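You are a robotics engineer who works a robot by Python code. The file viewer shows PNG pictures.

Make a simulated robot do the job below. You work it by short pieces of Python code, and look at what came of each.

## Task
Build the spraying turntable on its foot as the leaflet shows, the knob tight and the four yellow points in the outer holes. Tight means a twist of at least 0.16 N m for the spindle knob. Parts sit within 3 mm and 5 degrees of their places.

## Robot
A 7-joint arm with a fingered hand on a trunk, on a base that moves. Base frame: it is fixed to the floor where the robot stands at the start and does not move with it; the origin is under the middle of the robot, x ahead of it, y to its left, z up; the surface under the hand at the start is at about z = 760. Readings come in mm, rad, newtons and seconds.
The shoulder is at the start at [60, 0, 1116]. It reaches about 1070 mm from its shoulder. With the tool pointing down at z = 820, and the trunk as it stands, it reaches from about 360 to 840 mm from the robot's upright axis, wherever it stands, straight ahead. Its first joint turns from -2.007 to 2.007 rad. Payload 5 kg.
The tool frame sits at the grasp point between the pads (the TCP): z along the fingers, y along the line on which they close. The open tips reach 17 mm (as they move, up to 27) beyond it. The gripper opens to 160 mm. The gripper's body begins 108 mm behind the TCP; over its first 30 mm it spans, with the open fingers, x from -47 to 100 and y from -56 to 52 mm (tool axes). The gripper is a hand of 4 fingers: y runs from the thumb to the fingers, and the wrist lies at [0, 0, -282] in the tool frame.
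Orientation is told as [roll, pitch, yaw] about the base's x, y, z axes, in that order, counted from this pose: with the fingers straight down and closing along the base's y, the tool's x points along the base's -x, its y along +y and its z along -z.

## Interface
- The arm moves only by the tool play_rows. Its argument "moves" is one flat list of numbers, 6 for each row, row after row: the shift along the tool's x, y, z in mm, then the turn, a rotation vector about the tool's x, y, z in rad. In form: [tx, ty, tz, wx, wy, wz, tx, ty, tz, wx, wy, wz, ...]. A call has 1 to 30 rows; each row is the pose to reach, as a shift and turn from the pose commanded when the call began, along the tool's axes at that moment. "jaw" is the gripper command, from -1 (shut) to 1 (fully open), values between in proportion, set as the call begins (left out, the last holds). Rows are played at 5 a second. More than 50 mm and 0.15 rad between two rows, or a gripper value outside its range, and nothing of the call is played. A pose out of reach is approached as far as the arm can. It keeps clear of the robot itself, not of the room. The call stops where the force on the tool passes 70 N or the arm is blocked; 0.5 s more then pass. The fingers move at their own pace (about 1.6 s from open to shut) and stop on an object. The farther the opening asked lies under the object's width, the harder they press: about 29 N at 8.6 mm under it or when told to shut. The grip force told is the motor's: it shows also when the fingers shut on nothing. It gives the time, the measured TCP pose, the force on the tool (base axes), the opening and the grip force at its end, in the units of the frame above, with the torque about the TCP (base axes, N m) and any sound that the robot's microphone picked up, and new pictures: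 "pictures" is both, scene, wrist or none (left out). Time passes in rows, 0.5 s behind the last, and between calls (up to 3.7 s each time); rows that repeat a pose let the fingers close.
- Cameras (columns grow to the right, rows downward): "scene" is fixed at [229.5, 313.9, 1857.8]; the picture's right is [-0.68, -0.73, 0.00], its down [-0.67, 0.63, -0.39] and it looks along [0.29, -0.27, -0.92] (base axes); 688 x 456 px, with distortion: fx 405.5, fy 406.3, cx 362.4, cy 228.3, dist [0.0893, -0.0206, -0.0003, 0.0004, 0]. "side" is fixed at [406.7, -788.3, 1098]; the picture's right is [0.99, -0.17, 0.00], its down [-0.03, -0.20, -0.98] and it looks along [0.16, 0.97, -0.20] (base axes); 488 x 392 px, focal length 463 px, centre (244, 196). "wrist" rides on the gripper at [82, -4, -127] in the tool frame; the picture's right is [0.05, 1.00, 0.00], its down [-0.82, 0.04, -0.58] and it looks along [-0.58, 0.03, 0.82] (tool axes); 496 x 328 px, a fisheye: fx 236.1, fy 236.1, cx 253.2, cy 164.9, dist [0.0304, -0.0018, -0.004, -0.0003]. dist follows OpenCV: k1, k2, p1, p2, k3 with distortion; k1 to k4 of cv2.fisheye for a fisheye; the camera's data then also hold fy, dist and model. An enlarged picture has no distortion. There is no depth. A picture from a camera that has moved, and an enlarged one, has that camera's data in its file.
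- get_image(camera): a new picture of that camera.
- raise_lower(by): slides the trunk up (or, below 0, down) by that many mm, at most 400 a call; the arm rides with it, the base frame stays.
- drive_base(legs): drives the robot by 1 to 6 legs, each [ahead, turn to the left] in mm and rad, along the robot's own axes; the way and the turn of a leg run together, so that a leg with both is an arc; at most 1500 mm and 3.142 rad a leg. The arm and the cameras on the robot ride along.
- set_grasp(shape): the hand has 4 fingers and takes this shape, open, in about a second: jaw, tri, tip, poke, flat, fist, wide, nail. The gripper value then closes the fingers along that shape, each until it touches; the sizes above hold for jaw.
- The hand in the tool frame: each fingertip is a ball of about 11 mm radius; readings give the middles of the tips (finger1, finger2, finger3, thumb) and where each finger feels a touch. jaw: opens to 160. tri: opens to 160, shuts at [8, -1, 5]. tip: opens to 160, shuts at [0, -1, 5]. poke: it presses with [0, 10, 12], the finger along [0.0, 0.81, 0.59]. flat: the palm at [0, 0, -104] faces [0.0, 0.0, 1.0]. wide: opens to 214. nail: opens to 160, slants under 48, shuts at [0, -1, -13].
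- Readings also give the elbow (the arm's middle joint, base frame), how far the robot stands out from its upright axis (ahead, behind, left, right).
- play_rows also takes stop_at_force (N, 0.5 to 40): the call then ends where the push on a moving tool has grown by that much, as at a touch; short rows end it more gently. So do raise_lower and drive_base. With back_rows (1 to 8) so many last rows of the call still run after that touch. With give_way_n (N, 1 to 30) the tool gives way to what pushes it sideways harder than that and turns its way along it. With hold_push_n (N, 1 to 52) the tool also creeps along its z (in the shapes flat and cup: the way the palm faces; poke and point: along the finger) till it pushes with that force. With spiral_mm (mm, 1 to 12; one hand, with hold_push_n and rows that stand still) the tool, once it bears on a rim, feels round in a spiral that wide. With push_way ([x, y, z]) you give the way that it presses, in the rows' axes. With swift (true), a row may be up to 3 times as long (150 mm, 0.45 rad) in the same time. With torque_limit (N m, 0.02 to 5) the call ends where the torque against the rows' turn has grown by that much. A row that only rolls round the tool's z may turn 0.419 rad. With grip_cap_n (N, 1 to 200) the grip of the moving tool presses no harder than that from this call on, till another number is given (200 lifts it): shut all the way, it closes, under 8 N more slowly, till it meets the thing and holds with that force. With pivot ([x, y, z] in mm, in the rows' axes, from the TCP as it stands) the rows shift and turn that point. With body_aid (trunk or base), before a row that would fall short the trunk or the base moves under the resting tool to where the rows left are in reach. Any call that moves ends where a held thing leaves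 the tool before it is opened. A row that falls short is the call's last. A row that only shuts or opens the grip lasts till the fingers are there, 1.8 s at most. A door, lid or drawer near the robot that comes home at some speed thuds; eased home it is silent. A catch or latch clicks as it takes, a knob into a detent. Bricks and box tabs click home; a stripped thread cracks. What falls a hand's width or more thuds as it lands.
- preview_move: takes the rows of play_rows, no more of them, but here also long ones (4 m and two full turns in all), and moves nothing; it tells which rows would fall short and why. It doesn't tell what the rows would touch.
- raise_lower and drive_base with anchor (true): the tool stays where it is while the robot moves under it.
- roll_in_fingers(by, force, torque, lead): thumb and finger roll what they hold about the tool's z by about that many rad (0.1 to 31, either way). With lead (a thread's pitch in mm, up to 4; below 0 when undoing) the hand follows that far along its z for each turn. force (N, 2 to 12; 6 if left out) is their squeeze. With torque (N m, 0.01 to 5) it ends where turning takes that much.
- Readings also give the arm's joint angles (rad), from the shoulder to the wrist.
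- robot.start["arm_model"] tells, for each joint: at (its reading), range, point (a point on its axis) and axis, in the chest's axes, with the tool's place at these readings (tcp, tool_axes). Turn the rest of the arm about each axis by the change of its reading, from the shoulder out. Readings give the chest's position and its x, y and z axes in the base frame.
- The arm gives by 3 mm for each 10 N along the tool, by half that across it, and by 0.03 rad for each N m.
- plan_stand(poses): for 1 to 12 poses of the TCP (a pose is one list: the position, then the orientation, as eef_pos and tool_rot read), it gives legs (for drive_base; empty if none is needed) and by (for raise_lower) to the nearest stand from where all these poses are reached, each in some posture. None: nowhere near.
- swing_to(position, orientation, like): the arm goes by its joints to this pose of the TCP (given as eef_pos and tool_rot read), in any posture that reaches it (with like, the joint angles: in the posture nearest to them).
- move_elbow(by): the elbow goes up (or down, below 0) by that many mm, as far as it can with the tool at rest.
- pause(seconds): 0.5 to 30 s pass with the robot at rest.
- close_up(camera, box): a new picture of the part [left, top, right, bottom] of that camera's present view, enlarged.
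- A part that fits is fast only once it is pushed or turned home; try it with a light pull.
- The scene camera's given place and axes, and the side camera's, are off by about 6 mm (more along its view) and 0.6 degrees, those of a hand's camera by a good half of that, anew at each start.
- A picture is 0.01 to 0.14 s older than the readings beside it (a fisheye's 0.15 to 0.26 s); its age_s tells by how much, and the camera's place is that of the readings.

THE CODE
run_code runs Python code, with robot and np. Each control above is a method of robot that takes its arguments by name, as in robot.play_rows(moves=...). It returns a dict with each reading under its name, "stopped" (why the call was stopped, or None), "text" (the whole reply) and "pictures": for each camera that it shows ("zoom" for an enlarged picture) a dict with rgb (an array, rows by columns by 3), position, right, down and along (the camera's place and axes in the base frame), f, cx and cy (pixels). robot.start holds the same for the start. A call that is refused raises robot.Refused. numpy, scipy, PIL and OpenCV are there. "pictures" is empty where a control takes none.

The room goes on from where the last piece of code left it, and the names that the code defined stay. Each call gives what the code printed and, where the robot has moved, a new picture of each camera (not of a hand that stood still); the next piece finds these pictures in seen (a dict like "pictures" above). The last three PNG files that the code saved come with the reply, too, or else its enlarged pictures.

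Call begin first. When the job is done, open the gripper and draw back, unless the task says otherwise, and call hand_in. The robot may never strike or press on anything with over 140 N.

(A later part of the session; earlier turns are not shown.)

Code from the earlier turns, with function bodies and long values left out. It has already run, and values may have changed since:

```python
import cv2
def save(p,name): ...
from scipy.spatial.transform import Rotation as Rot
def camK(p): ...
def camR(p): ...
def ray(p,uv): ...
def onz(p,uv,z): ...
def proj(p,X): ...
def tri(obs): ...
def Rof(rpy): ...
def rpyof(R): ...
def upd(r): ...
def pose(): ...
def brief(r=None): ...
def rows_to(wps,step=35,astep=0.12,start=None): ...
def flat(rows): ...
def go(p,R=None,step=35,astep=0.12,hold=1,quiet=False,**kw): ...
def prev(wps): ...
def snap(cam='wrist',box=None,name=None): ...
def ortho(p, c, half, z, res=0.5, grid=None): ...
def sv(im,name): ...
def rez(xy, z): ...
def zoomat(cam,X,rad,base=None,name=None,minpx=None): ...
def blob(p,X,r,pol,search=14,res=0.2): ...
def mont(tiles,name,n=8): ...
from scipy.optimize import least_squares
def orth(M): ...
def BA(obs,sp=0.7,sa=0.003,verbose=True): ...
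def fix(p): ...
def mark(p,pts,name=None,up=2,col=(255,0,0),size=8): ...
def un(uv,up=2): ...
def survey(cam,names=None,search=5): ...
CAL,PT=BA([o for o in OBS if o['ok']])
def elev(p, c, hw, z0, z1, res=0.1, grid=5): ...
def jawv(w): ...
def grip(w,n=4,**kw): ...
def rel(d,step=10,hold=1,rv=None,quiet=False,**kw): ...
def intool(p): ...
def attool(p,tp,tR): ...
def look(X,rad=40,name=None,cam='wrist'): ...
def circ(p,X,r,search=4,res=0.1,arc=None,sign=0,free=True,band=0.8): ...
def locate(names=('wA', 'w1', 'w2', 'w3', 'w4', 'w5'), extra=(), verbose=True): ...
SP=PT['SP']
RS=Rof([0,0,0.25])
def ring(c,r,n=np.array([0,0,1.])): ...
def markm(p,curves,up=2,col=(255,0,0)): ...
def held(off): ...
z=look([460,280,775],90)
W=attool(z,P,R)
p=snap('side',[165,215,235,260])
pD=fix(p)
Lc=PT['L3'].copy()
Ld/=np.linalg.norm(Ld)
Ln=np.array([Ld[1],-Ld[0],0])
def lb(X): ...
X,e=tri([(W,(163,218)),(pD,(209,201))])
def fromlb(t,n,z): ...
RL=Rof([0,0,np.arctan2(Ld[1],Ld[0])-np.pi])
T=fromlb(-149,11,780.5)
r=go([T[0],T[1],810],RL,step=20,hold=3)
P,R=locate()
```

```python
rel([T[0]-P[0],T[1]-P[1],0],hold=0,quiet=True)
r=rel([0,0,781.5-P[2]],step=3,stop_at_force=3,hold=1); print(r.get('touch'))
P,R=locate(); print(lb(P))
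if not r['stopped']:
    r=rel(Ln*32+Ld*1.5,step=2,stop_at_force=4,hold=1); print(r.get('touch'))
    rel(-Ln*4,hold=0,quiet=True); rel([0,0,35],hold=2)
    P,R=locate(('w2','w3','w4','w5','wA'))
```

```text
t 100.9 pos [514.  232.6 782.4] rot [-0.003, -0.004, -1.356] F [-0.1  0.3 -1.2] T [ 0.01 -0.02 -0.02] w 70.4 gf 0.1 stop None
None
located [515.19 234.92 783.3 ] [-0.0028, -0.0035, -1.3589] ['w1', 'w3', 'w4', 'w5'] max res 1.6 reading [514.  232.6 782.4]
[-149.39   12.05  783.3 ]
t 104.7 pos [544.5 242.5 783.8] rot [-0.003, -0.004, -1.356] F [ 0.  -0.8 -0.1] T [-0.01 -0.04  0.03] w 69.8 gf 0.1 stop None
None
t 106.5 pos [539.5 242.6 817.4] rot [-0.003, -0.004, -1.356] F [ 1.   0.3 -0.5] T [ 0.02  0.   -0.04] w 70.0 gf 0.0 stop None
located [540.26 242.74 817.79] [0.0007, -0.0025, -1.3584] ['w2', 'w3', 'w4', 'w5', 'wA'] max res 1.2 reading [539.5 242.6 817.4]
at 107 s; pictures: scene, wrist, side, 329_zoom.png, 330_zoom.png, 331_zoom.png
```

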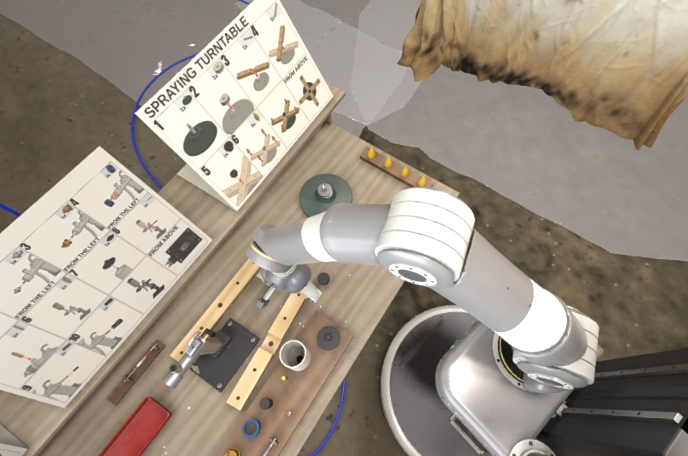

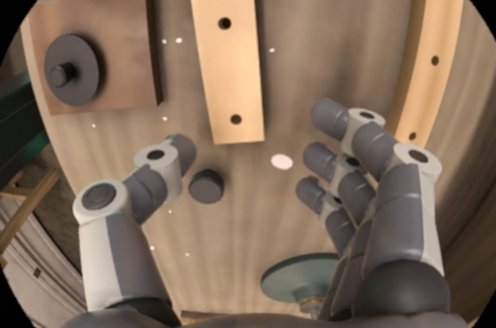

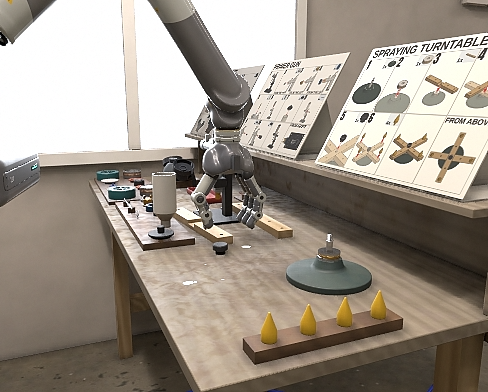

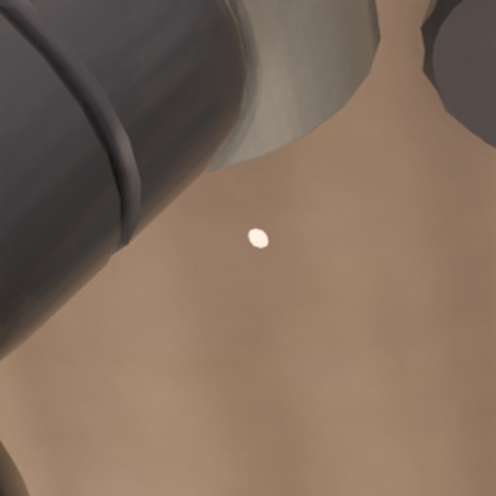

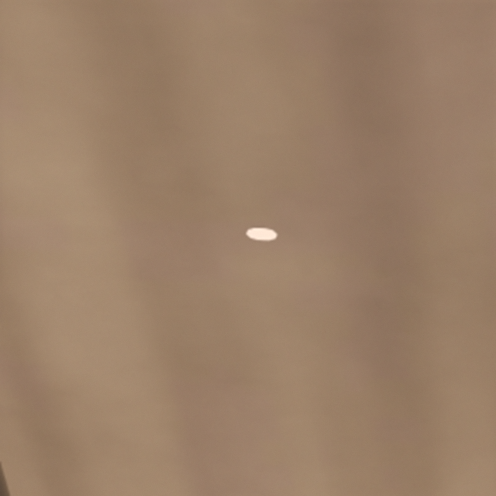

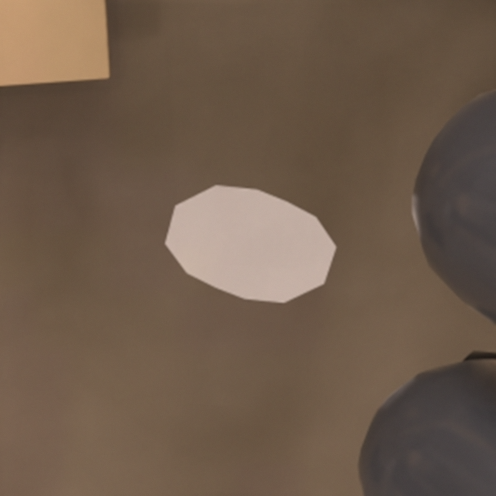

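```python
def hole(X,r=4.3,cam='wrist',search=4,base=None):
    if cam=='wrist':
        b=attool(base or snap('wrist'),P,R); z=zoomat('wrist',X,r+search+6,b); 
        if z is None: return None,None,None,None
        W=attool(z,P,R)
    else:
        z=zoomat(cam,X,r+search+6,fix(base or snap(cam))); W=fix(z)
    c,im,q=circ(W,X,r,search=search,sign=1); return c,im,q,W
b=attool(snap('wrist'),P,R)
h1,i1,q1,_=hole(onz(b,(235,119),781.1)); h2,i2,q2,_=hole(onz(b,(224,23),781.1)); print(h1,q1,h2,q2,np.linalg.norm(h2-h1),lb(h1),lb(h2))
d=(h2-h1)/np.linalg.norm(h2-h1); h5,i5,q5,_=hole(h1+280*d,cam='scene'); print(h5,q5,lb(h5))
d=(h5-h1)/np.linalg.norm(h5-h1); Lc2=h1+140*d; n2=np.array([d[1],-d[0],0])
RL=Rof([0,0,np.arctan2(d[1],d[0])-np.pi]); T=Lc2-80*d+1.0*n2; print(T,lb(T),lb(T-n2*(25+26)))
r=go([T[0],T[1],812],RL,step=12,hold=4,jaw=jawv(50)); print(r['fingertips'])
P,R=locate(('w2','w3','w4','w5','wA','w1'))
zs=look(P+[0,0,30],130,'a.png','side')
```

```text
[526.85 249.   781.1 ] (np.float64(4.31), 120) [503.61 314.87 781.1 ] (np.float64(4.33), 116) 69.85699049258022 [-138.1    26.42  781.1 ] [-68.8   17.66 781.1 ]
[433.95 512.45 781.1 ] (np.float64(4.3), 120) [139.05  -8.61 781.1 ]
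[507.84 305.91 781.1 ] [-78.45  19.89 781.1 ] [-84.84 -30.71 781.1 ]
t 108.6 pos [509.4 304.9 811.7] rot [0.002, -0.002, -1.235] F [0.3 0.1 0.2] T [-0.01  0.01  0.01] w 49.5 gf 0.0 stop None
[[29.9, 36.2, 5.9], [0.4, 35.6, 5.5], [-30.3, 36.2, 6.5], [0.2, -38.2, 4.1]]
located [510.19 305.53 812.11] [0.0045, -0.0023, -1.2357] ['w3', 'w4', 'w5', 'wA', 'w1'] max res 1.1 reading [509.4 304.9 811.7]
at 109 s; pictures: scene, wrist, side, a.png
```

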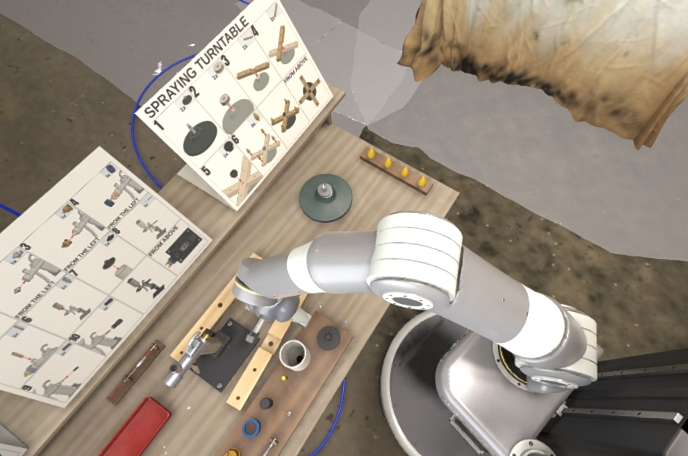

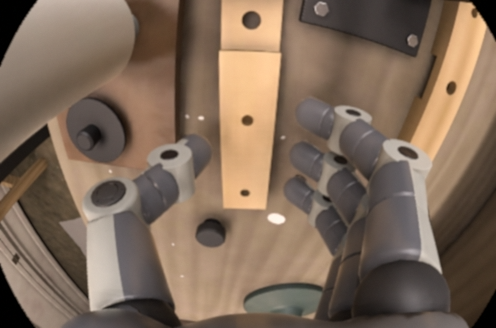

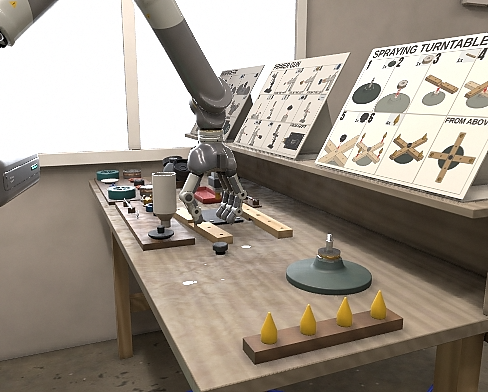

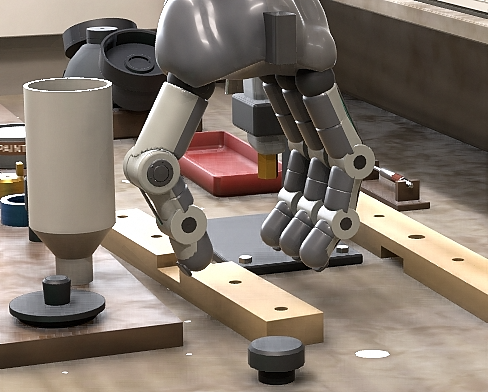

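```python
rel([T[0]-P[0],T[1]-P[1],0],hold=0,quiet=True)
r=rel([0,0,779.5-P[2]],step=3,stop_at_force=3,hold=2); print(r.get('touch'))
P,R=locate(('w2','w3','w4','w5','wA','w1'))
if P[2]<782.5:
    r=grip(0,7,grip_cap_n=30); brief(); print(r['fingertips'],r.get('touch'))
    r=rel([0,0,15],step=3,hold=3); print(r['fingertips'],r.get('touch'))
    P,R=locate(('w2','w3','w4','w5','wA','w1'))
zs=look(Lc2,90,'a.png','side')
```

```text
t 111.9 pos [506.8 305.8 779.7] rot [0.002, -0.002, -1.235] F [-0.5 -0.5  0.3] T [ 0.01 -0.01  0.  ] w 49.6 gf 0.1 stop None
None
located [507.38 306.05 779.46] [0.0035, -0.0007, -1.2355] ['w4', 'w5', 'wA'] max res 0.9 reading [506.8 305.8 779.7]
t 113.9 pos [506.8 305.7 779.5] rot [0.004, -0.002, -1.235] F [0.4 0.3 0.3] T [ 0.04 -0.02  0.04] w 35.4 gf 29.1 stop None
[[29.6, 27.7, 5.7], [0.1, 27.5, 6.4], [-29.8, 27.8, 6.0], [0.2, -30.1, 3.8]] [[30.1, 20.3, 6.4], [-0.1, 20.8, 6.7], [-30.0, 19.7, 6.1], [0.2, -20.4, 3.9]]
t 115.6 pos [505.9 305.  793.9] rot [0.005, 0.001, -1.236] F [-0.3  0.5 -1.7] T [-0.07 -0.05 -0.01] w 35.3 gf 28.9 stop None
[[29.9, 27.9, 7.2], [0.1, 27.5, 6.4], [-30.2, 27.4, 5.9], [0.2, -30.1, 3.8]] [[30.0, 20.7, 5.9], [-0.5, 20.0, 5.4], [-30.2, 20.1, 5.9], [0.2, -20.6, 4.0]]
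located [507.65 305.53 794.19] [0.0075, 0.0015, -1.236] ['w4', 'w5', 'wA'] max res 1.8 reading [505.9 305.  793.9]
at 116 s; pictures: scene, wrist, side, a.png
```

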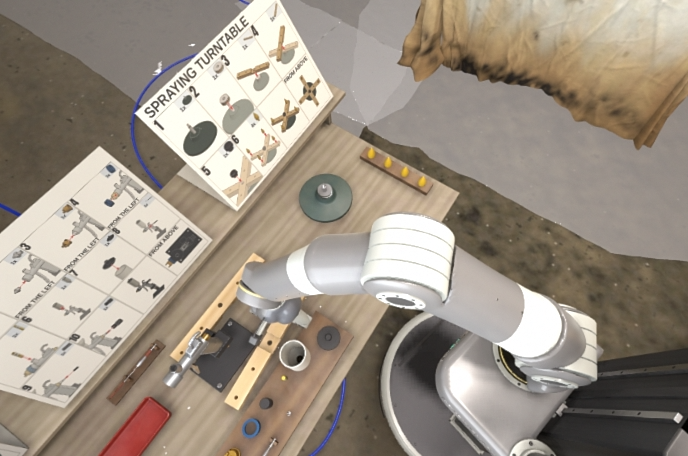

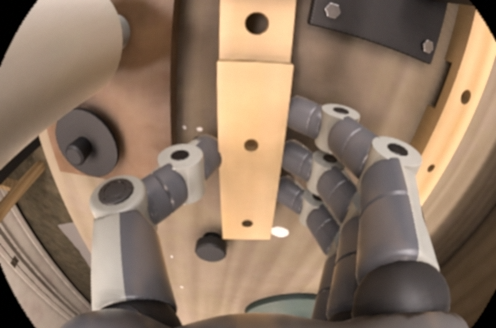

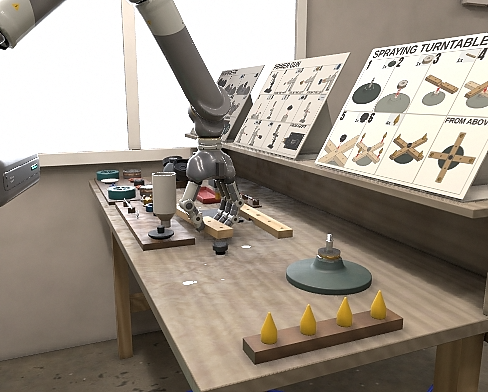

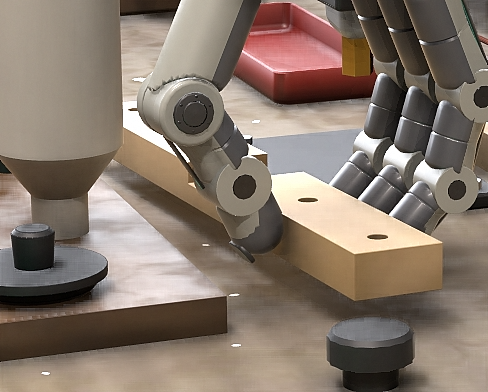

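```python
rel([0,0,45],step=10,quiet=True); rel(-d*250,step=20,quiet=True); r=rel([0,0,50],step=15)
RP=Rof([0,0,-2.1]); df=RP[:,0]; T=SP-80*df; T[2]=885
prev([([600,-60,890],RP),(T,RP)])
go([590,-60,890],RP,step=20,astep=0.08,quiet=True)
r=go(T,RP,step=15,hold=3); print(r['fingertips'],r.get('touch'),r['joint angles'])
P,R=locate()
zw=look(P+R@[80,0,8],30,'a.png')
```

```text
t 121.4 pos [589.7  70.1 890. ] rot [0.007, 0.0, -1.236] F [-1.   0.3 -1.9] T [-0.13 -0.03  0.01] w 35.6 gf 29.2 stop None
every row is in reach
fingertips at the last pose, as now bent (base frame): [[699.0, -57.0, 878.0], [685.0, -84.0, 878.0], [669.0, -109.0, 878.0], [635.0, -55.0, 880.0]]
t 125.7 pos [660.4 -67.3 885. ] rot [0.003, 0.001, -2.103] F [ 0.8  1.2 -1.2] T [-0.11  0.08 -0.01] w 35.2 gf 28.8 stop None
[[30.4, 27.4, 5.8], [0.4, 26.9, 6.5], [-30.2, 27.4, 5.9], [0.2, -30.1, 3.8]] [[29.5, 19.0, 5.6], [0.0, 18.3, 5.8], [-30.3, 18.9, 5.7], [0.8, -21.0, 3.9]] [-0.033, 0.698, -0.204, 1.58, -0.105, 1.028, 0.023]
located [660.89 -67.31 885.54] [0.0014, 0.0012, -2.1034] ['w4', 'w5'] max res 0.5 reading [660.4 -67.3 885. ]
at 126 s; pictures: scene, wrist, side, a.png
```

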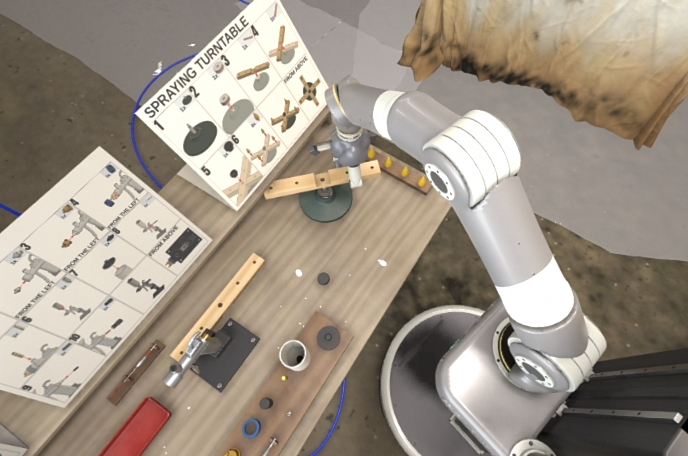

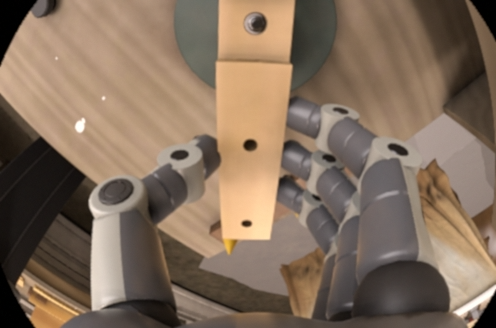

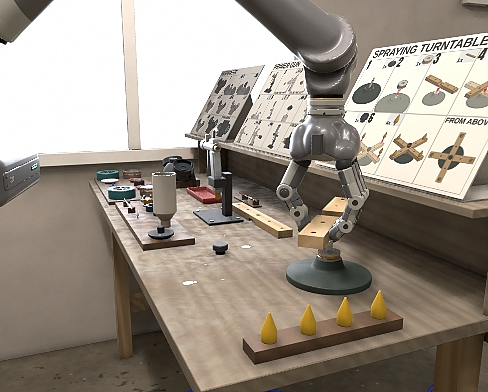

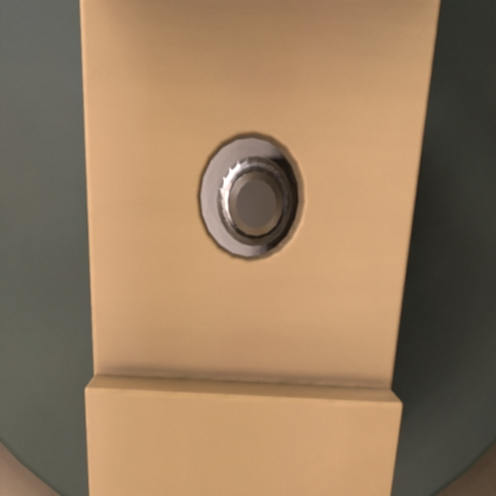

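```python
def barfit(c0,d0,zc,cams,verbose=True):
    # c0: middle of the top face, d0: direction; cams: {cam:[t,...]}
    obs=[]; tiles=[]
    for cam,ts in cams.items():
        base=snap(cam)
        for t in ts:
            X=c0+d0*t+[0,0,zc if t==0 else 0]; r=6.4 if t==0 else 4.3
            c,im,q,W=hole(X,r,cam,search=5,base=base)
            if c is None: continue
            good=q[1]>70 and abs(q[0]-r)<0.45
            if good: obs.append((t,W,proj(W,c)[0],cam))
            im=cv2.resize(im,(160,160),interpolation=cv2.INTER_AREA); cv2.putText(im,f'{cam} {t} {good}',(2,12),0,0.4,(0,255,255),1); tiles.append(im)
    a0=np.arctan2(d0[1],d0[0])
    def mod(x,t):
        dd=np.array([np.cos(x[3])*np.cos(x[4]),np.sin(x[3])*np.cos(x[4]),np.sin(x[4])]); up=np.array([-np.cos(x[3])*np.sin(x[4]),-np.sin(x[3])*np.sin(x[4]),np.cos(x[4])])
        return x[:3]+dd*t+up*(zc if t==0 else 0)
    def res(x):
        out=[]
        for t,W,uv,cam in obs:
            o,v=ray(W,uv); e=mod(x,t)-o; out+=list((e-v*(e@v))/(0.15 if cam=='wrist' else 0.3))
        return np.r_[out,(x[:3]-c0)/10,x[4]/0.1]
    s=least_squares(res,np.r_[c0,a0,0],x_scale=[1,1,1,.01,.01]); x=s.x
    if verbose: print('bar top middle',x[:3],'hole',mod(x,0),'heading',round(x[3],4),'slope',round(x[4],4),'res',round(np.abs(s.fun).max(),1),len(obs))
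    return x,mod(x,0),tiles
x,H,t=barfit(P+R@[80,-0.5,-1.5],R[:,0],-10,{'wrist':[-140,-70,0],'scene':[-140,0,70,140],'side':[-140,-70]}); mont(t,'a.png',5)
def barbox(x,roll=0):
    Rb_=Rot.from_euler('xyz',[roll,-x[4],x[3]]).as_matrix(); cv=[]
    for t in (-160,160):
        k=np.array([[t,-19.7,0],[t,19.7,0],[t,19.7,-20],[t,-19.7,-20],[t,-19.7,0]])
        cv.append(np.vstack([np.linspace(k[i],k[i+1],8) for i in range(4)])@Rb_.T+x[:3])
    return cv
zs=look(x[:3]-R[:,0]*160-[0,0,10],30,cam='side'); sv(markm(fix(zs),barbox(x)),'b.png')
```

```text
bar top middle [700.54   1.76 886.75] hole [700.47   1.63 876.75] heading 1.0392 slope -0.014 res 1.7 7
at 126 s; pictures: a.png, b.png
```

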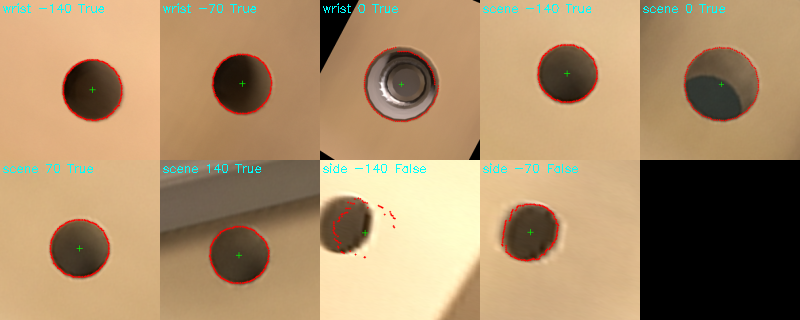

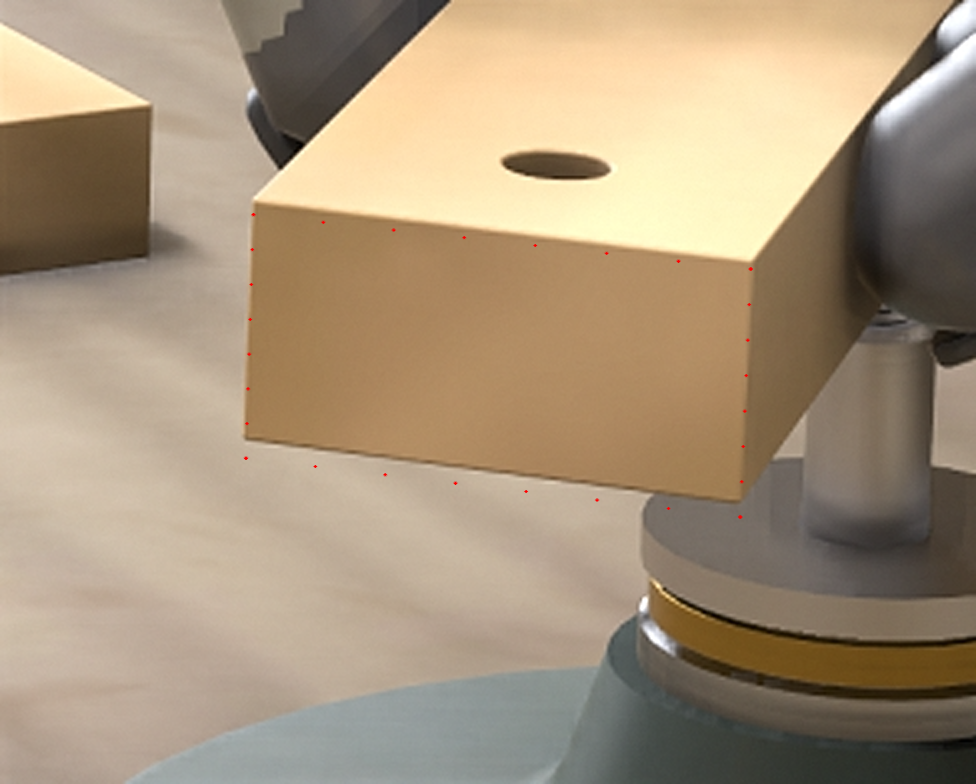

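```python
def about(piv,rv,shift,P_=None,step=5,hold=2,**kw):
    Q=Rot.from_rotvec(rv).as_matrix(); P_=P if P_ is None else P_
    dP=(Q@(P_-piv)+piv-P_)+np.array(shift,float)
    return rel(dP,step=step,hold=hold,rv=rv,**kw)
dd=np.array([np.cos(x[3]),np.sin(x[3]),0])
about(H,np.cross(dd,[0,0,1])*0.019,[SP[0]-H[0],SP[1]-H[1],-15])
P,R=locate()
x,H,t=barfit(P+R@[80,-0.5,-1.0],dd,-10,{'wrist':[-140,-70,0],'scene':[-140,0,70,140],'side':[-140]})
zw=look(H,20); W=attool(zw,P,R); c,im,q=circ(W,SP,3,search=1.5); print('tip',c,q)
sv(markm(W,[ring(H,6.4),ring(SP,3)],1),'a.png')
```

```text
t 127.0 pos [660.5 -69.8 870.1] rot [0.005, 0.018, -2.104] F [-0.6 -0.2 -1.5] T [-0.12  0.07 -0.02] w 35.2 gf 28.9 stop None
located [660.89 -68.79 869.48] [0.0063, 0.0181, -2.1038] ['w4', 'w5'] max res 0.3 reading [660.5 -69.8 870.1]
bar top middle [700.65   0.62 872.53] hole [700.66   0.64 862.53] heading 1.04 slope 0.0027 res 2.4 8
tip [700.36  -0.33 848.37] (np.float64(2.97), 70)
at 127 s; pictures: scene, wrist, side, a.png
```

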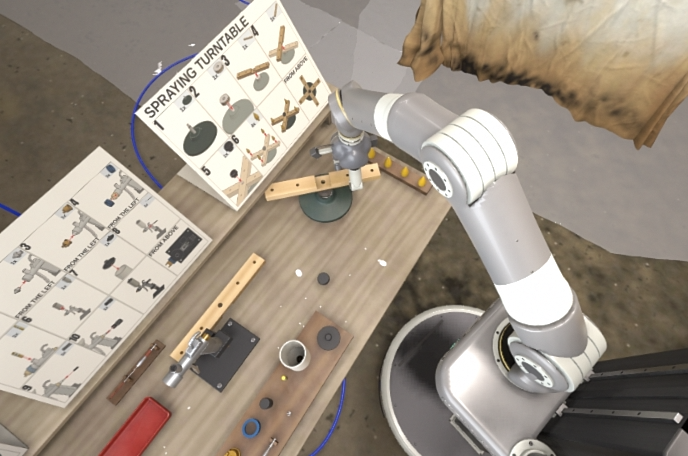

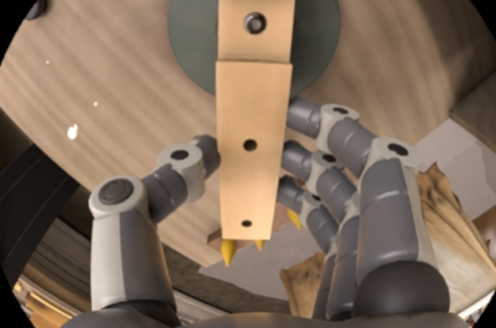

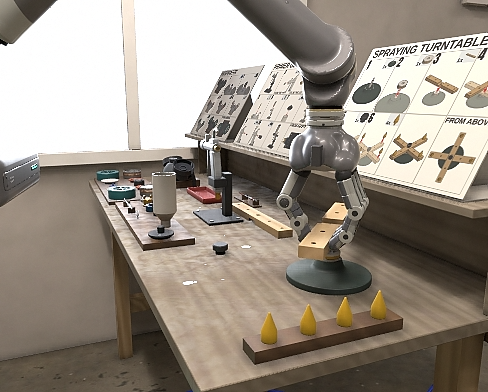

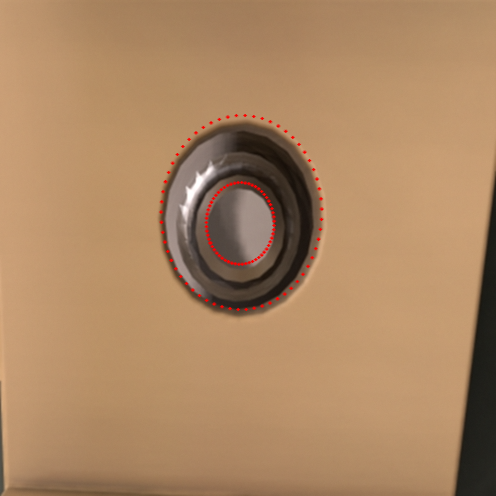

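```python
ch,im,q=circ(W,H,6.4,search=1.5); print(ch,q,c-ch)
rel([c[0]-ch[0],c[1]-ch[1],0],hold=0,quiet=True)
r=rel([0,0,-14],step=2,stop_at_force=3,hold=1)
P,R=locate(); H=P+R@[80,-0.5,9]; zw=look(H,20); W=attool(zw,P,R)
ch,im,q=circ(W,H,6.4,search=2); c,im,q2=circ(W,SP,3,search=1.5); print(ch,q,c,q2,c-ch)
if not r['stopped'] and np.linalg.norm((c-ch)[:2])<1.2:
    rel([c[0]-ch[0],c[1]-ch[1],0],hold=0,quiet=True)
    r=rel([0,0,-27],step=1.5,stop_at_force=3,hold=2); print(r.get('touch'))
    P,R=locate()
    x,H,t=barfit(P+R@[80,-0.5,-1.0],dd,-10,{'wrist':[-140,-70],'scene':[-140,70,140],'side':[-140]})
zw=look(H,25,'a.png')
```

```text
[700.27   0.31 862.53] (np.float64(5.87), 81) [  0.1   -0.64 -14.16]
t 129.4 pos [660.6 -70.  853.8] rot [0.006, 0.02, -2.103] F [-1.2  0.3 -1.7] T [-0.1   0.03  0.01] w 35.2 gf 29.6 stop None
located [661.44 -69.96 854.99] [0.0059, 0.0195, -2.1029] ['w4', 'w5'] max res 0.3 reading [660.6 -70.  853.8]
[700.92  -0.81 847.55] (np.float64(6.43), 111) [700.82   0.02 848.37] (np.float64(2.98), 109) [-0.1   0.83  0.82]
t 134.3 pos [660.3 -68.3 831.7] rot [0.008, 0.021, -2.104] F [ 0.7 -0.9 -0.2] T [-0.08  0.02 -0.06] w 35.4 gf 29.2 stop stopped in row 19: the force on the tool changed by as much as was asked; the commanded pose now lies on the row's line, as far along as the tool got
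[[29.6, 18.7, 5.4], [0.6, 18.7, 5.8], [-30.0, 20.7, 5.7], [0.4, -21.1, 3.8]]
located [660.81 -67.93 831.73] [0.0067, 0.0213, -2.1039] ['w4', 'w5'] max res 0.8 reading [660.3 -68.3 831.7]
bar top middle [700.92   0.49 834.59] hole [700.97   0.57 824.59] heading 1.0313 slope 0.01 res 1.4 6
at 134 s; pictures: scene, wrist, side, a.png
```

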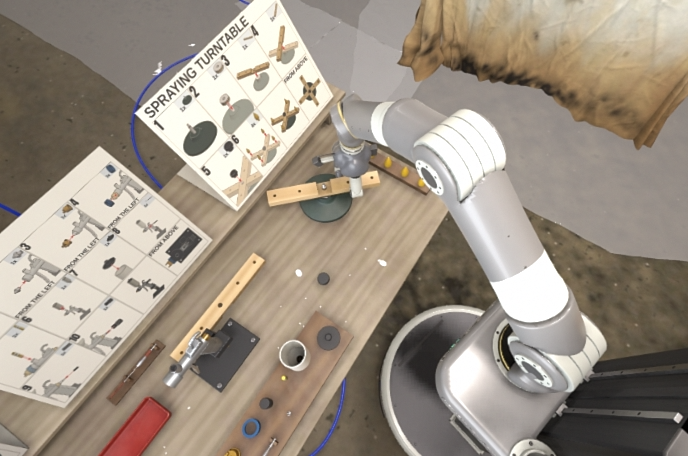

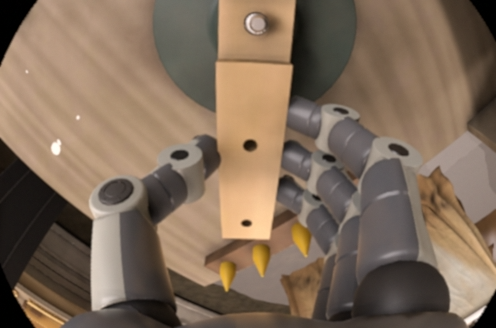

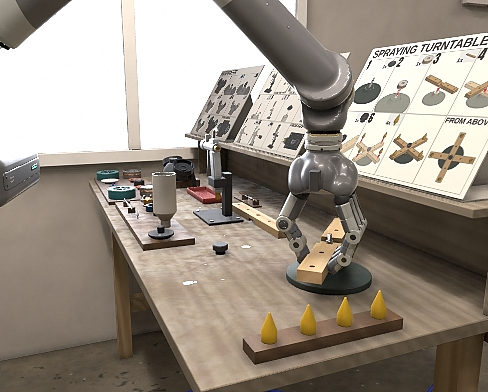

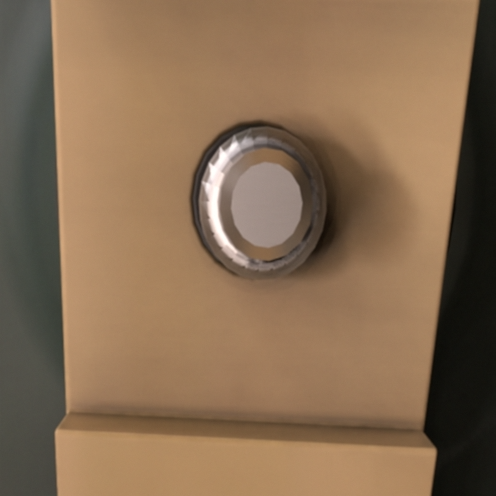

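```python
r=grip(42,4); r=grip(58,4); brief()
rel([0,0,70],step=10,quiet=True); go([600,-40,930],RP,hold=2)
P,R=locate()
xL,H,t=barfit(np.array([SP[0],SP[1],834.8]),dd,-10,{'scene':[-140,-70,70,140],'side':[-140,-70],'wrist':[-140,-70]}); mont(t,'a.png',4)
zs=look([SP[0],SP[1],825],70,'b.png',cam='side')
```

```text
t 137.3 pos [660.2 -68.2 831.9] rot [0.004, 0.023, -2.105] F [ 0.6 -1.2  0.2] T [ 0.   -0.01 -0.02] w 57.1 gf 0.0 stop None
t 140.2 pos [599.8 -40.5 929.4] rot [-0.003, -0.001, -2.104] F [-1.1  0.4 -0.5] T [ 0.    0.   -0.03] w 57.2 gf 0.0 stop None
located [600.95 -39.52 929.67] [0.0016, -0.0008, -2.1038] ['w3', 'w4', 'w5'] max res 1.7 reading [599.8 -40.5 929.4]
bar top middle [700.72   0.77 834.86] hole [700.7    0.75 824.86] heading 1.0329 slope -0.0027 res 2.1 7
at 140 s; pictures: scene, wrist, side, a.png, b.png
```

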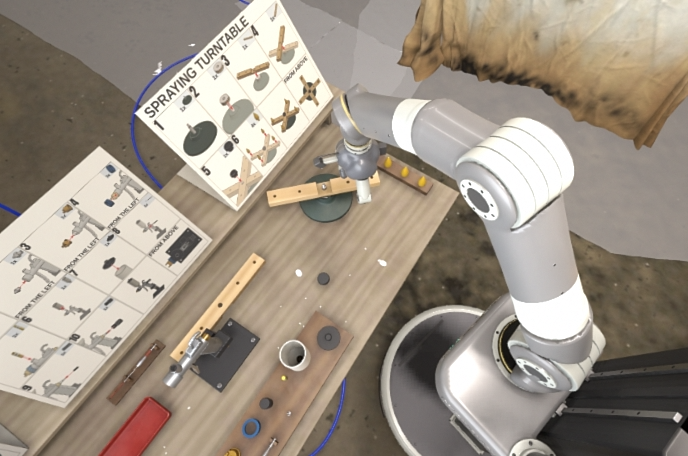

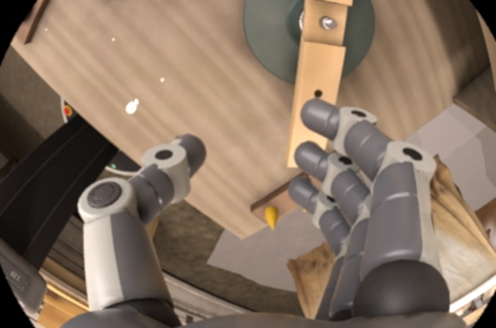

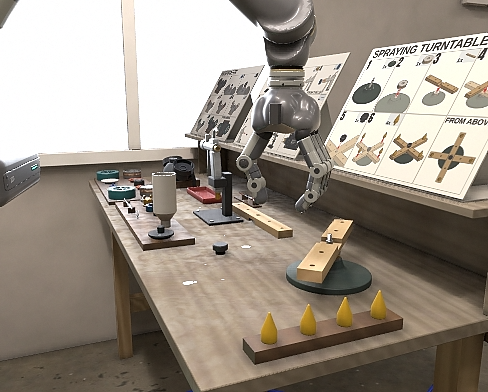

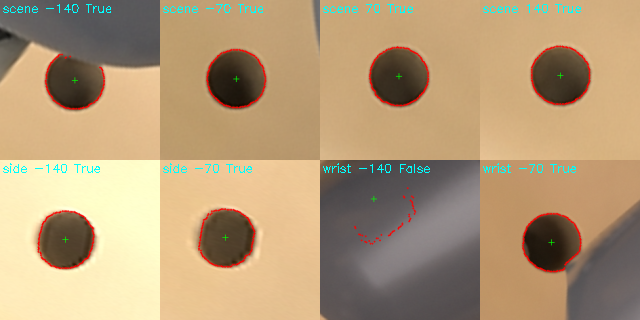

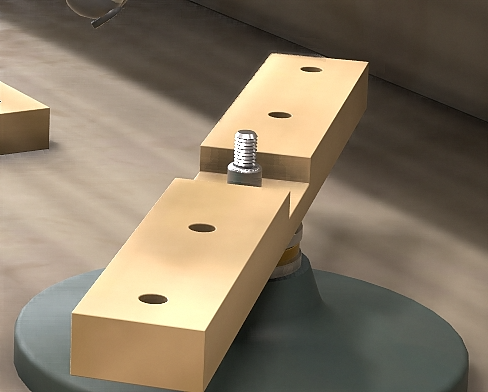

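```python
Uc=PT['U3'].copy(); Ud=PT['U3']-PT['U1']; Ud[2]=0; Ud/=np.linalg.norm(Ud); Un=np.array([Ud[1],-Ud[0],0])
def ub(X): d_=np.array(X)-Uc; return np.array([d_@Ud,d_@Un,X[2]])
def fromub(t,n,z): X=Uc+Ud*t+Un*n; X[2]=z; return X
RU=Rof([0,0,np.arctan2(Ud[1],Ud[0])-np.pi])
go([540,120,930],RU,jaw=jawv(140),quiet=True)
go(fromub(-110,-125,900),RU,step=25,quiet=True)
r=go(fromub(-105,-110,815),RU,step=20,hold=3); print(r['fingertips'],r['joint angles'])
P,R=locate()
pS=fix(snap('scene',[150,180,270,320])); im,xs,ys=ortho(pS,(700,330),(60,150),941,0.4,20); sv(im,'a.png')
pD=fix(snap('side',[180,110,330,250])); save(pD,'b.png')
```

```text
t 145.9 pos [563.4 286.3 815.1] rot [-0.002, 0.004, -1.334] F [0.6 0.7 0. ] T [-0.03  0.   -0.01] w 138.9 gf 0.2 stop None
[[30.4, 81.7, 7.2], [0.5, 80.1, 6.1], [-30.3, 79.8, 6.4], [0.1, -83.5, 3.1]] [-0.489, 0.756, 0.035, 1.681, -0.244, 0.819, 0.089]
located [564.31 287.51 815.54] [0.0013, 0.0043, -1.3353] ['wA', 'w1', 'w3', 'w4', 'w5'] max res 1.3 reading [563.4 286.3 815.1]
at 146 s; pictures: scene, wrist, side, a.png, b.png
```

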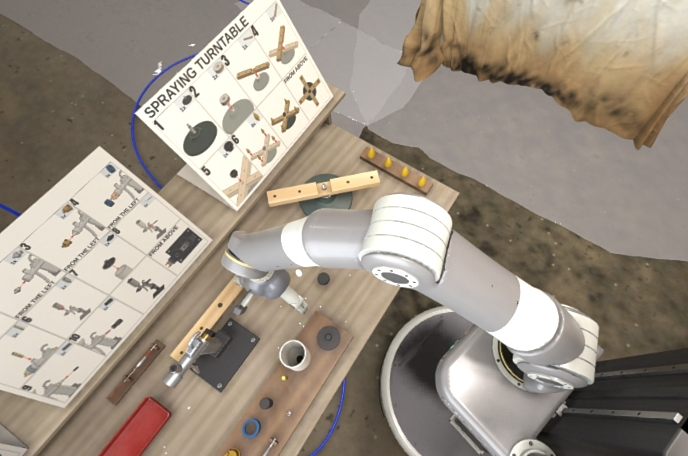

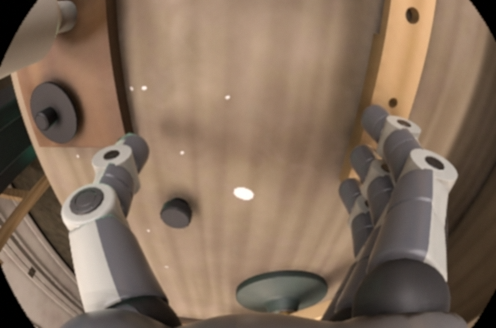

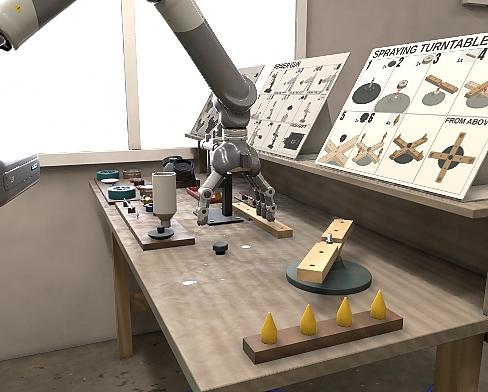

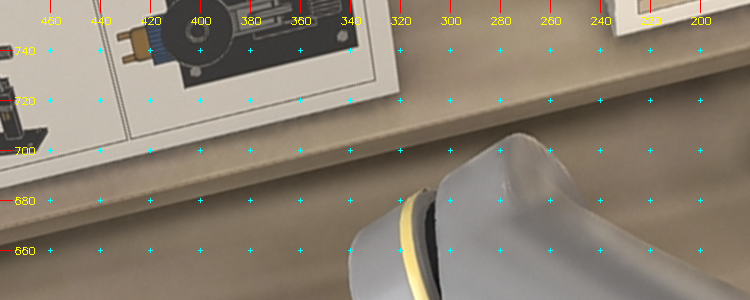

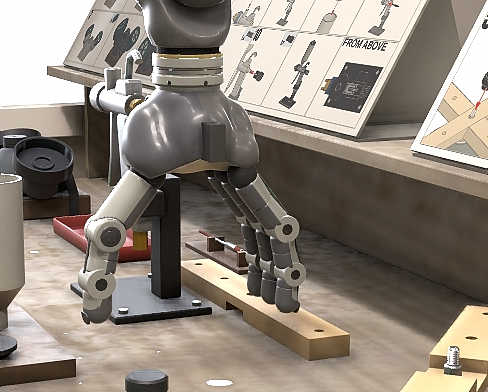

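```python
T=fromub(-100,-43,803)
r=rel(T-P,step=6,stop_at_force=4,hold=2)
P,R=locate(); print(ub(P))
pD=fix(snap('side',[180,110,330,250])); save(pD,'a.png')
if not r['stopped']:
    T=fromub(-100,-43,780.5)
    r=rel(T-P,step=3,stop_at_force=3,hold=2); print(r.get('touch'))
    P,R=locate(); print(ub(P))
```

```text
t 149.2 pos [628.5 306.2 802.4] rot [0.004, -0.004, -1.335] F [-1.1 -0.8  0.5] T [-0.04 -0.02  0.06] w 138.9 gf 0.0 stop None
located [629.43 306.39 803.31] [0.0047, -0.0032, -1.3353] ['wA', 'w1', 'w2', 'w3'] max res 0.5 reading [628.5 306.2 802.4]
[-101.11  -42.11  803.31]
t 151.4 pos [627.6 307.3 781.2] rot [0.004, -0.004, -1.335] F [0.3 0.4 0.6] T [-0.02 -0.06 -0.02] w 138.9 gf 0.0 stop None
None
located [628.08 308.48 781.27] [0.0052, -0.0031, -1.3358] ['wA', 'w1', 'w2', 'w3'] max res 1.3 reading [627.6 307.3 781.2]
[-98.77 -42.94 781.27]
at 151 s; pictures: scene, wrist, side, a.png
```

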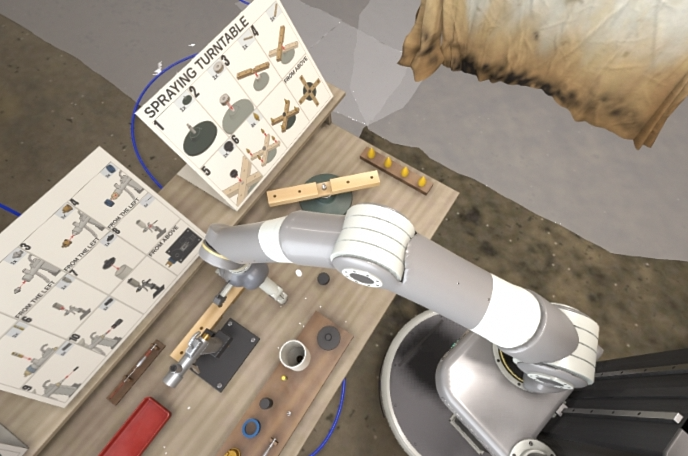

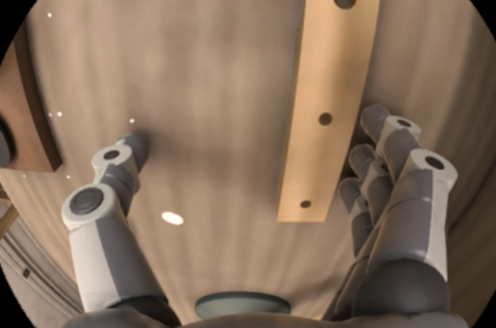

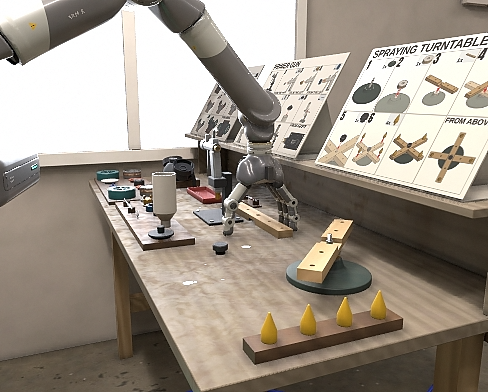

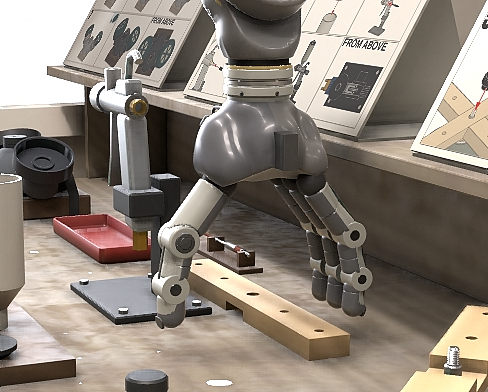

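```python
r=rel(-Un*44,step=2.5,stop_at_force=4,hold=1); print(r.get('touch'))
rel(Un*4,hold=0,quiet=True); rel([0,0,30],hold=2)
P,R=locate(); print(ub(P))
b=attool(snap('wrist'),P,R); save(b,'a.png')
p=snap('scene',[150,240,290,390]); im,xs,ys=ortho(fix(p),(630,420),(90,200),781.2,0.4,20); sv(im,'b.png')
```

```text
t 155.5 pos [583.4 296.9 781.6] rot [0.006, -0.004, -1.337] F [ 0.5  0.4 -0.3] T [-0.01  0.03 -0.06] w 139.3 gf 0.0 stop None
[[31.7, 71.0, 5.2], None, None, None]
t 157.4 pos [589.5 297.8 809.8] rot [0.004, -0.004, -1.335] F [-0.4 -0.9  0.9] T [0.02 0.   0.02] w 139.3 gf 0.0 stop None
located [589.05 298.43 810.77] [0.0063, -0.0036, -1.3364] ['wA', 'w1', 'w3'] max res 1.5 reading [589.5 297.8 809.8]
[-99.42 -83.24 810.77]
at 157 s; pictures: scene, wrist, side, a.png, b.png
```

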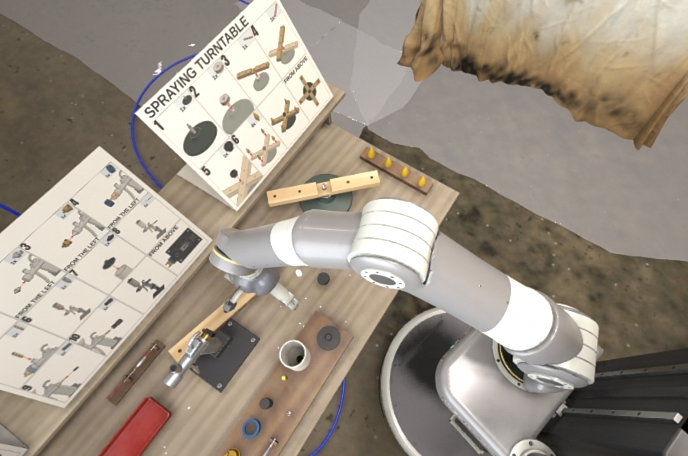

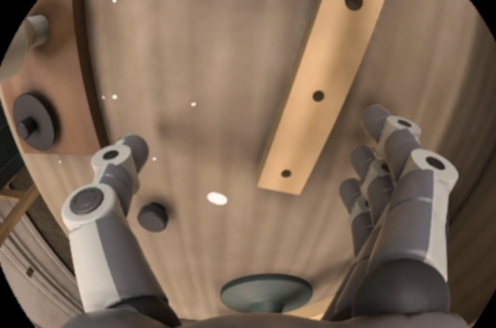

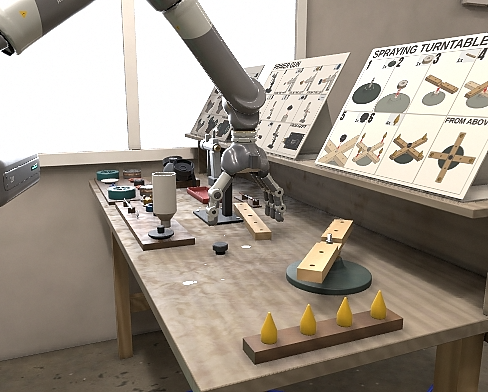

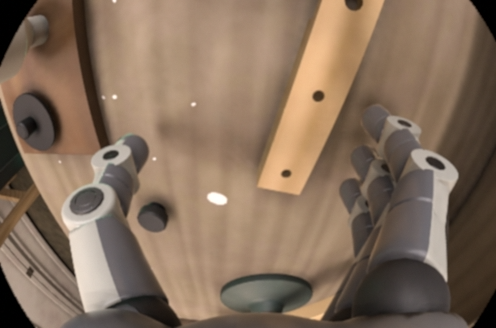

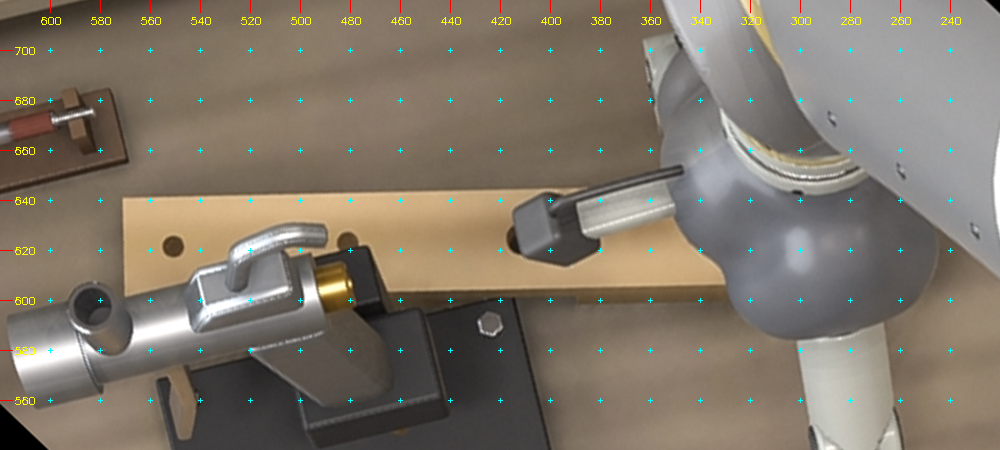

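```python
h1,i1,q1,_=hole(onz(b,(286,173),781.2)); h2,i2,q2,_=hole(onz(b,(318,96),781.2)); print(h1,q1,h2,q2)
d=(h2-h1)/np.linalg.norm(h2-h1)
xU,H,t=barfit(h1+140*d,d,0,{'wrist':[-140,-70],'scene':[140],'side':[-140,-70,0]})
d=np.array([np.cos(xU[3]),np.sin(xU[3]),0]); n2=np.array([d[1],-d[0],0])
RU=Rof([0,0,xU[3]-np.pi]); T=xU[:3]-80*d
r=grip(56,5)
r=go([T[0],T[1],803],RU,step=6,astep=0.04,hold=2,stop_at_force=4)
P,R=locate()
pD=fix(snap('side',[180,110,330,250])); save(pD,'a.png')
```

```text
[627.02 271.71 781.2 ] (np.float64(4.27), 120) [625.5  341.44 781.2 ] (np.float64(4.31), 120)
bar top middle [624.17 411.47 780.89] hole [624.17 411.47 780.89] heading 1.5913 slope -0.0022 res 1.2 5
t 162.8 pos [624.7 331.2 804.4] rot [-0.004, 0.002, -1.554] F [0.7 0.1 0.2] T [-0.01  0.   -0.02] w 55.6 gf 0.1 stop None
located [626.28 332.08 804.9 ] [-0.0034, 0.0024, -1.5543] ['wA', 'w3', 'w5'] max res 1.1 reading [624.7 331.2 804.4]
at 163 s; pictures: scene, wrist, side, a.png
```

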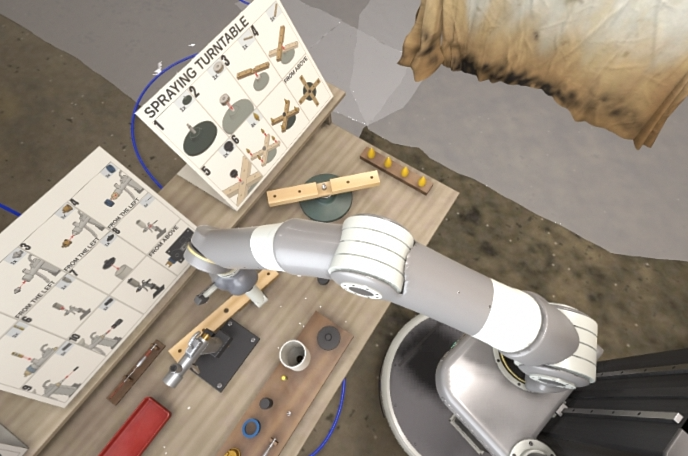

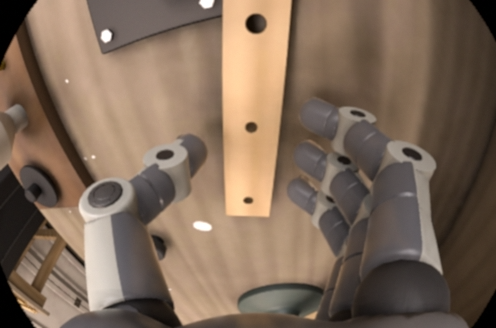

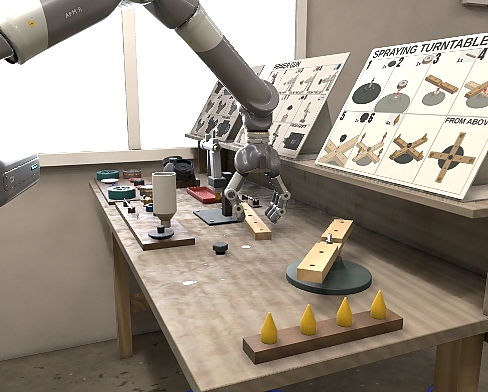

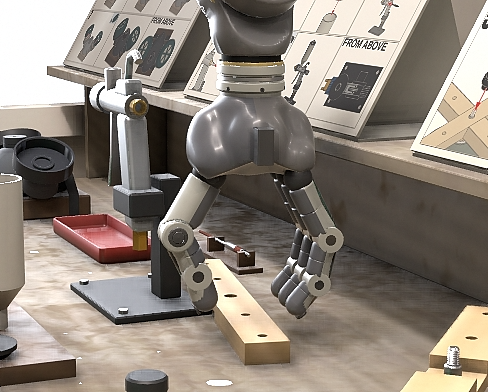

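```python
rel([T[0]-P[0],T[1]-P[1],0],hold=0,quiet=True)
r=rel([0,0,779.7-P[2]],step=3,stop_at_force=3,hold=2); print(r.get('touch'))
P,R=locate()
assert P[2]<782.5
r=grip(0,7,grip_cap_n=30); brief(); print(r['fingertips'],r.get('touch'))
r=rel([0,0,32],step=4,hold=2,stop_at_force=8); print(r.get('touch'))
if not r['stopped']:
    r=rel(-d*190,step=15,hold=2)
```

```text
t 165.6 pos [624.8 329.5 779.1] rot [-0.002, 0.004, -1.554] F [-0.2  0.1  2.5] T [-0.01 -0.08 -0.01] w 55.6 gf 0.0 stop None
[None, [-2.2, 37.9, 19.1], None, None]
located [625.86 330.5  779.1 ] [-0.0027, 0.0032, -1.5543] ['wA', 'w3'] max res 1.2 reading [624.8 329.5 779.1]
t 167.8 pos [624.7 329.5 778.8] rot [-0.002, 0.002, -1.552] F [ 0.2 -0.8  0.3] T [-0.01 -0.11  0.01] w 35.6 gf 28.9 stop None
[[30.1, 28.6, 5.8], [0.3, 29.7, 6.0], [-30.0, 29.2, 5.5], [-0.3, -28.8, 2.8]] [[30.1, 21.3, 7.4], [0.4, 20.9, 6.7], [-30.2, 20.9, 7.1], [-0.1, -19.2, 3.8]]
t 170.0 pos [624.6 331.3 810. ] rot [-0.005, -0.001, -1.554] F [-0.3 -1.1 -1.7] T [-0.16  0.02 -0.02] w 35.6 gf 28.6 stop None
[[29.6, 21.1, 6.1], [0.1, 21.0, 6.0], [-30.6, 20.7, 5.2], [0.4, -18.5, 3.6]]
t 173.1 pos [630.1 140.9 810.2] rot [-0.005, 0.001, -1.552] F [ 0.  -0.1 -0.9] T [-0.1  -0.01  0.01] w 35.6 gf 29.2 stop None
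at 173 s; pictures: scene, wrist, side, 536_zoom.png, 537_zoom.png, 538_zoom.png
```

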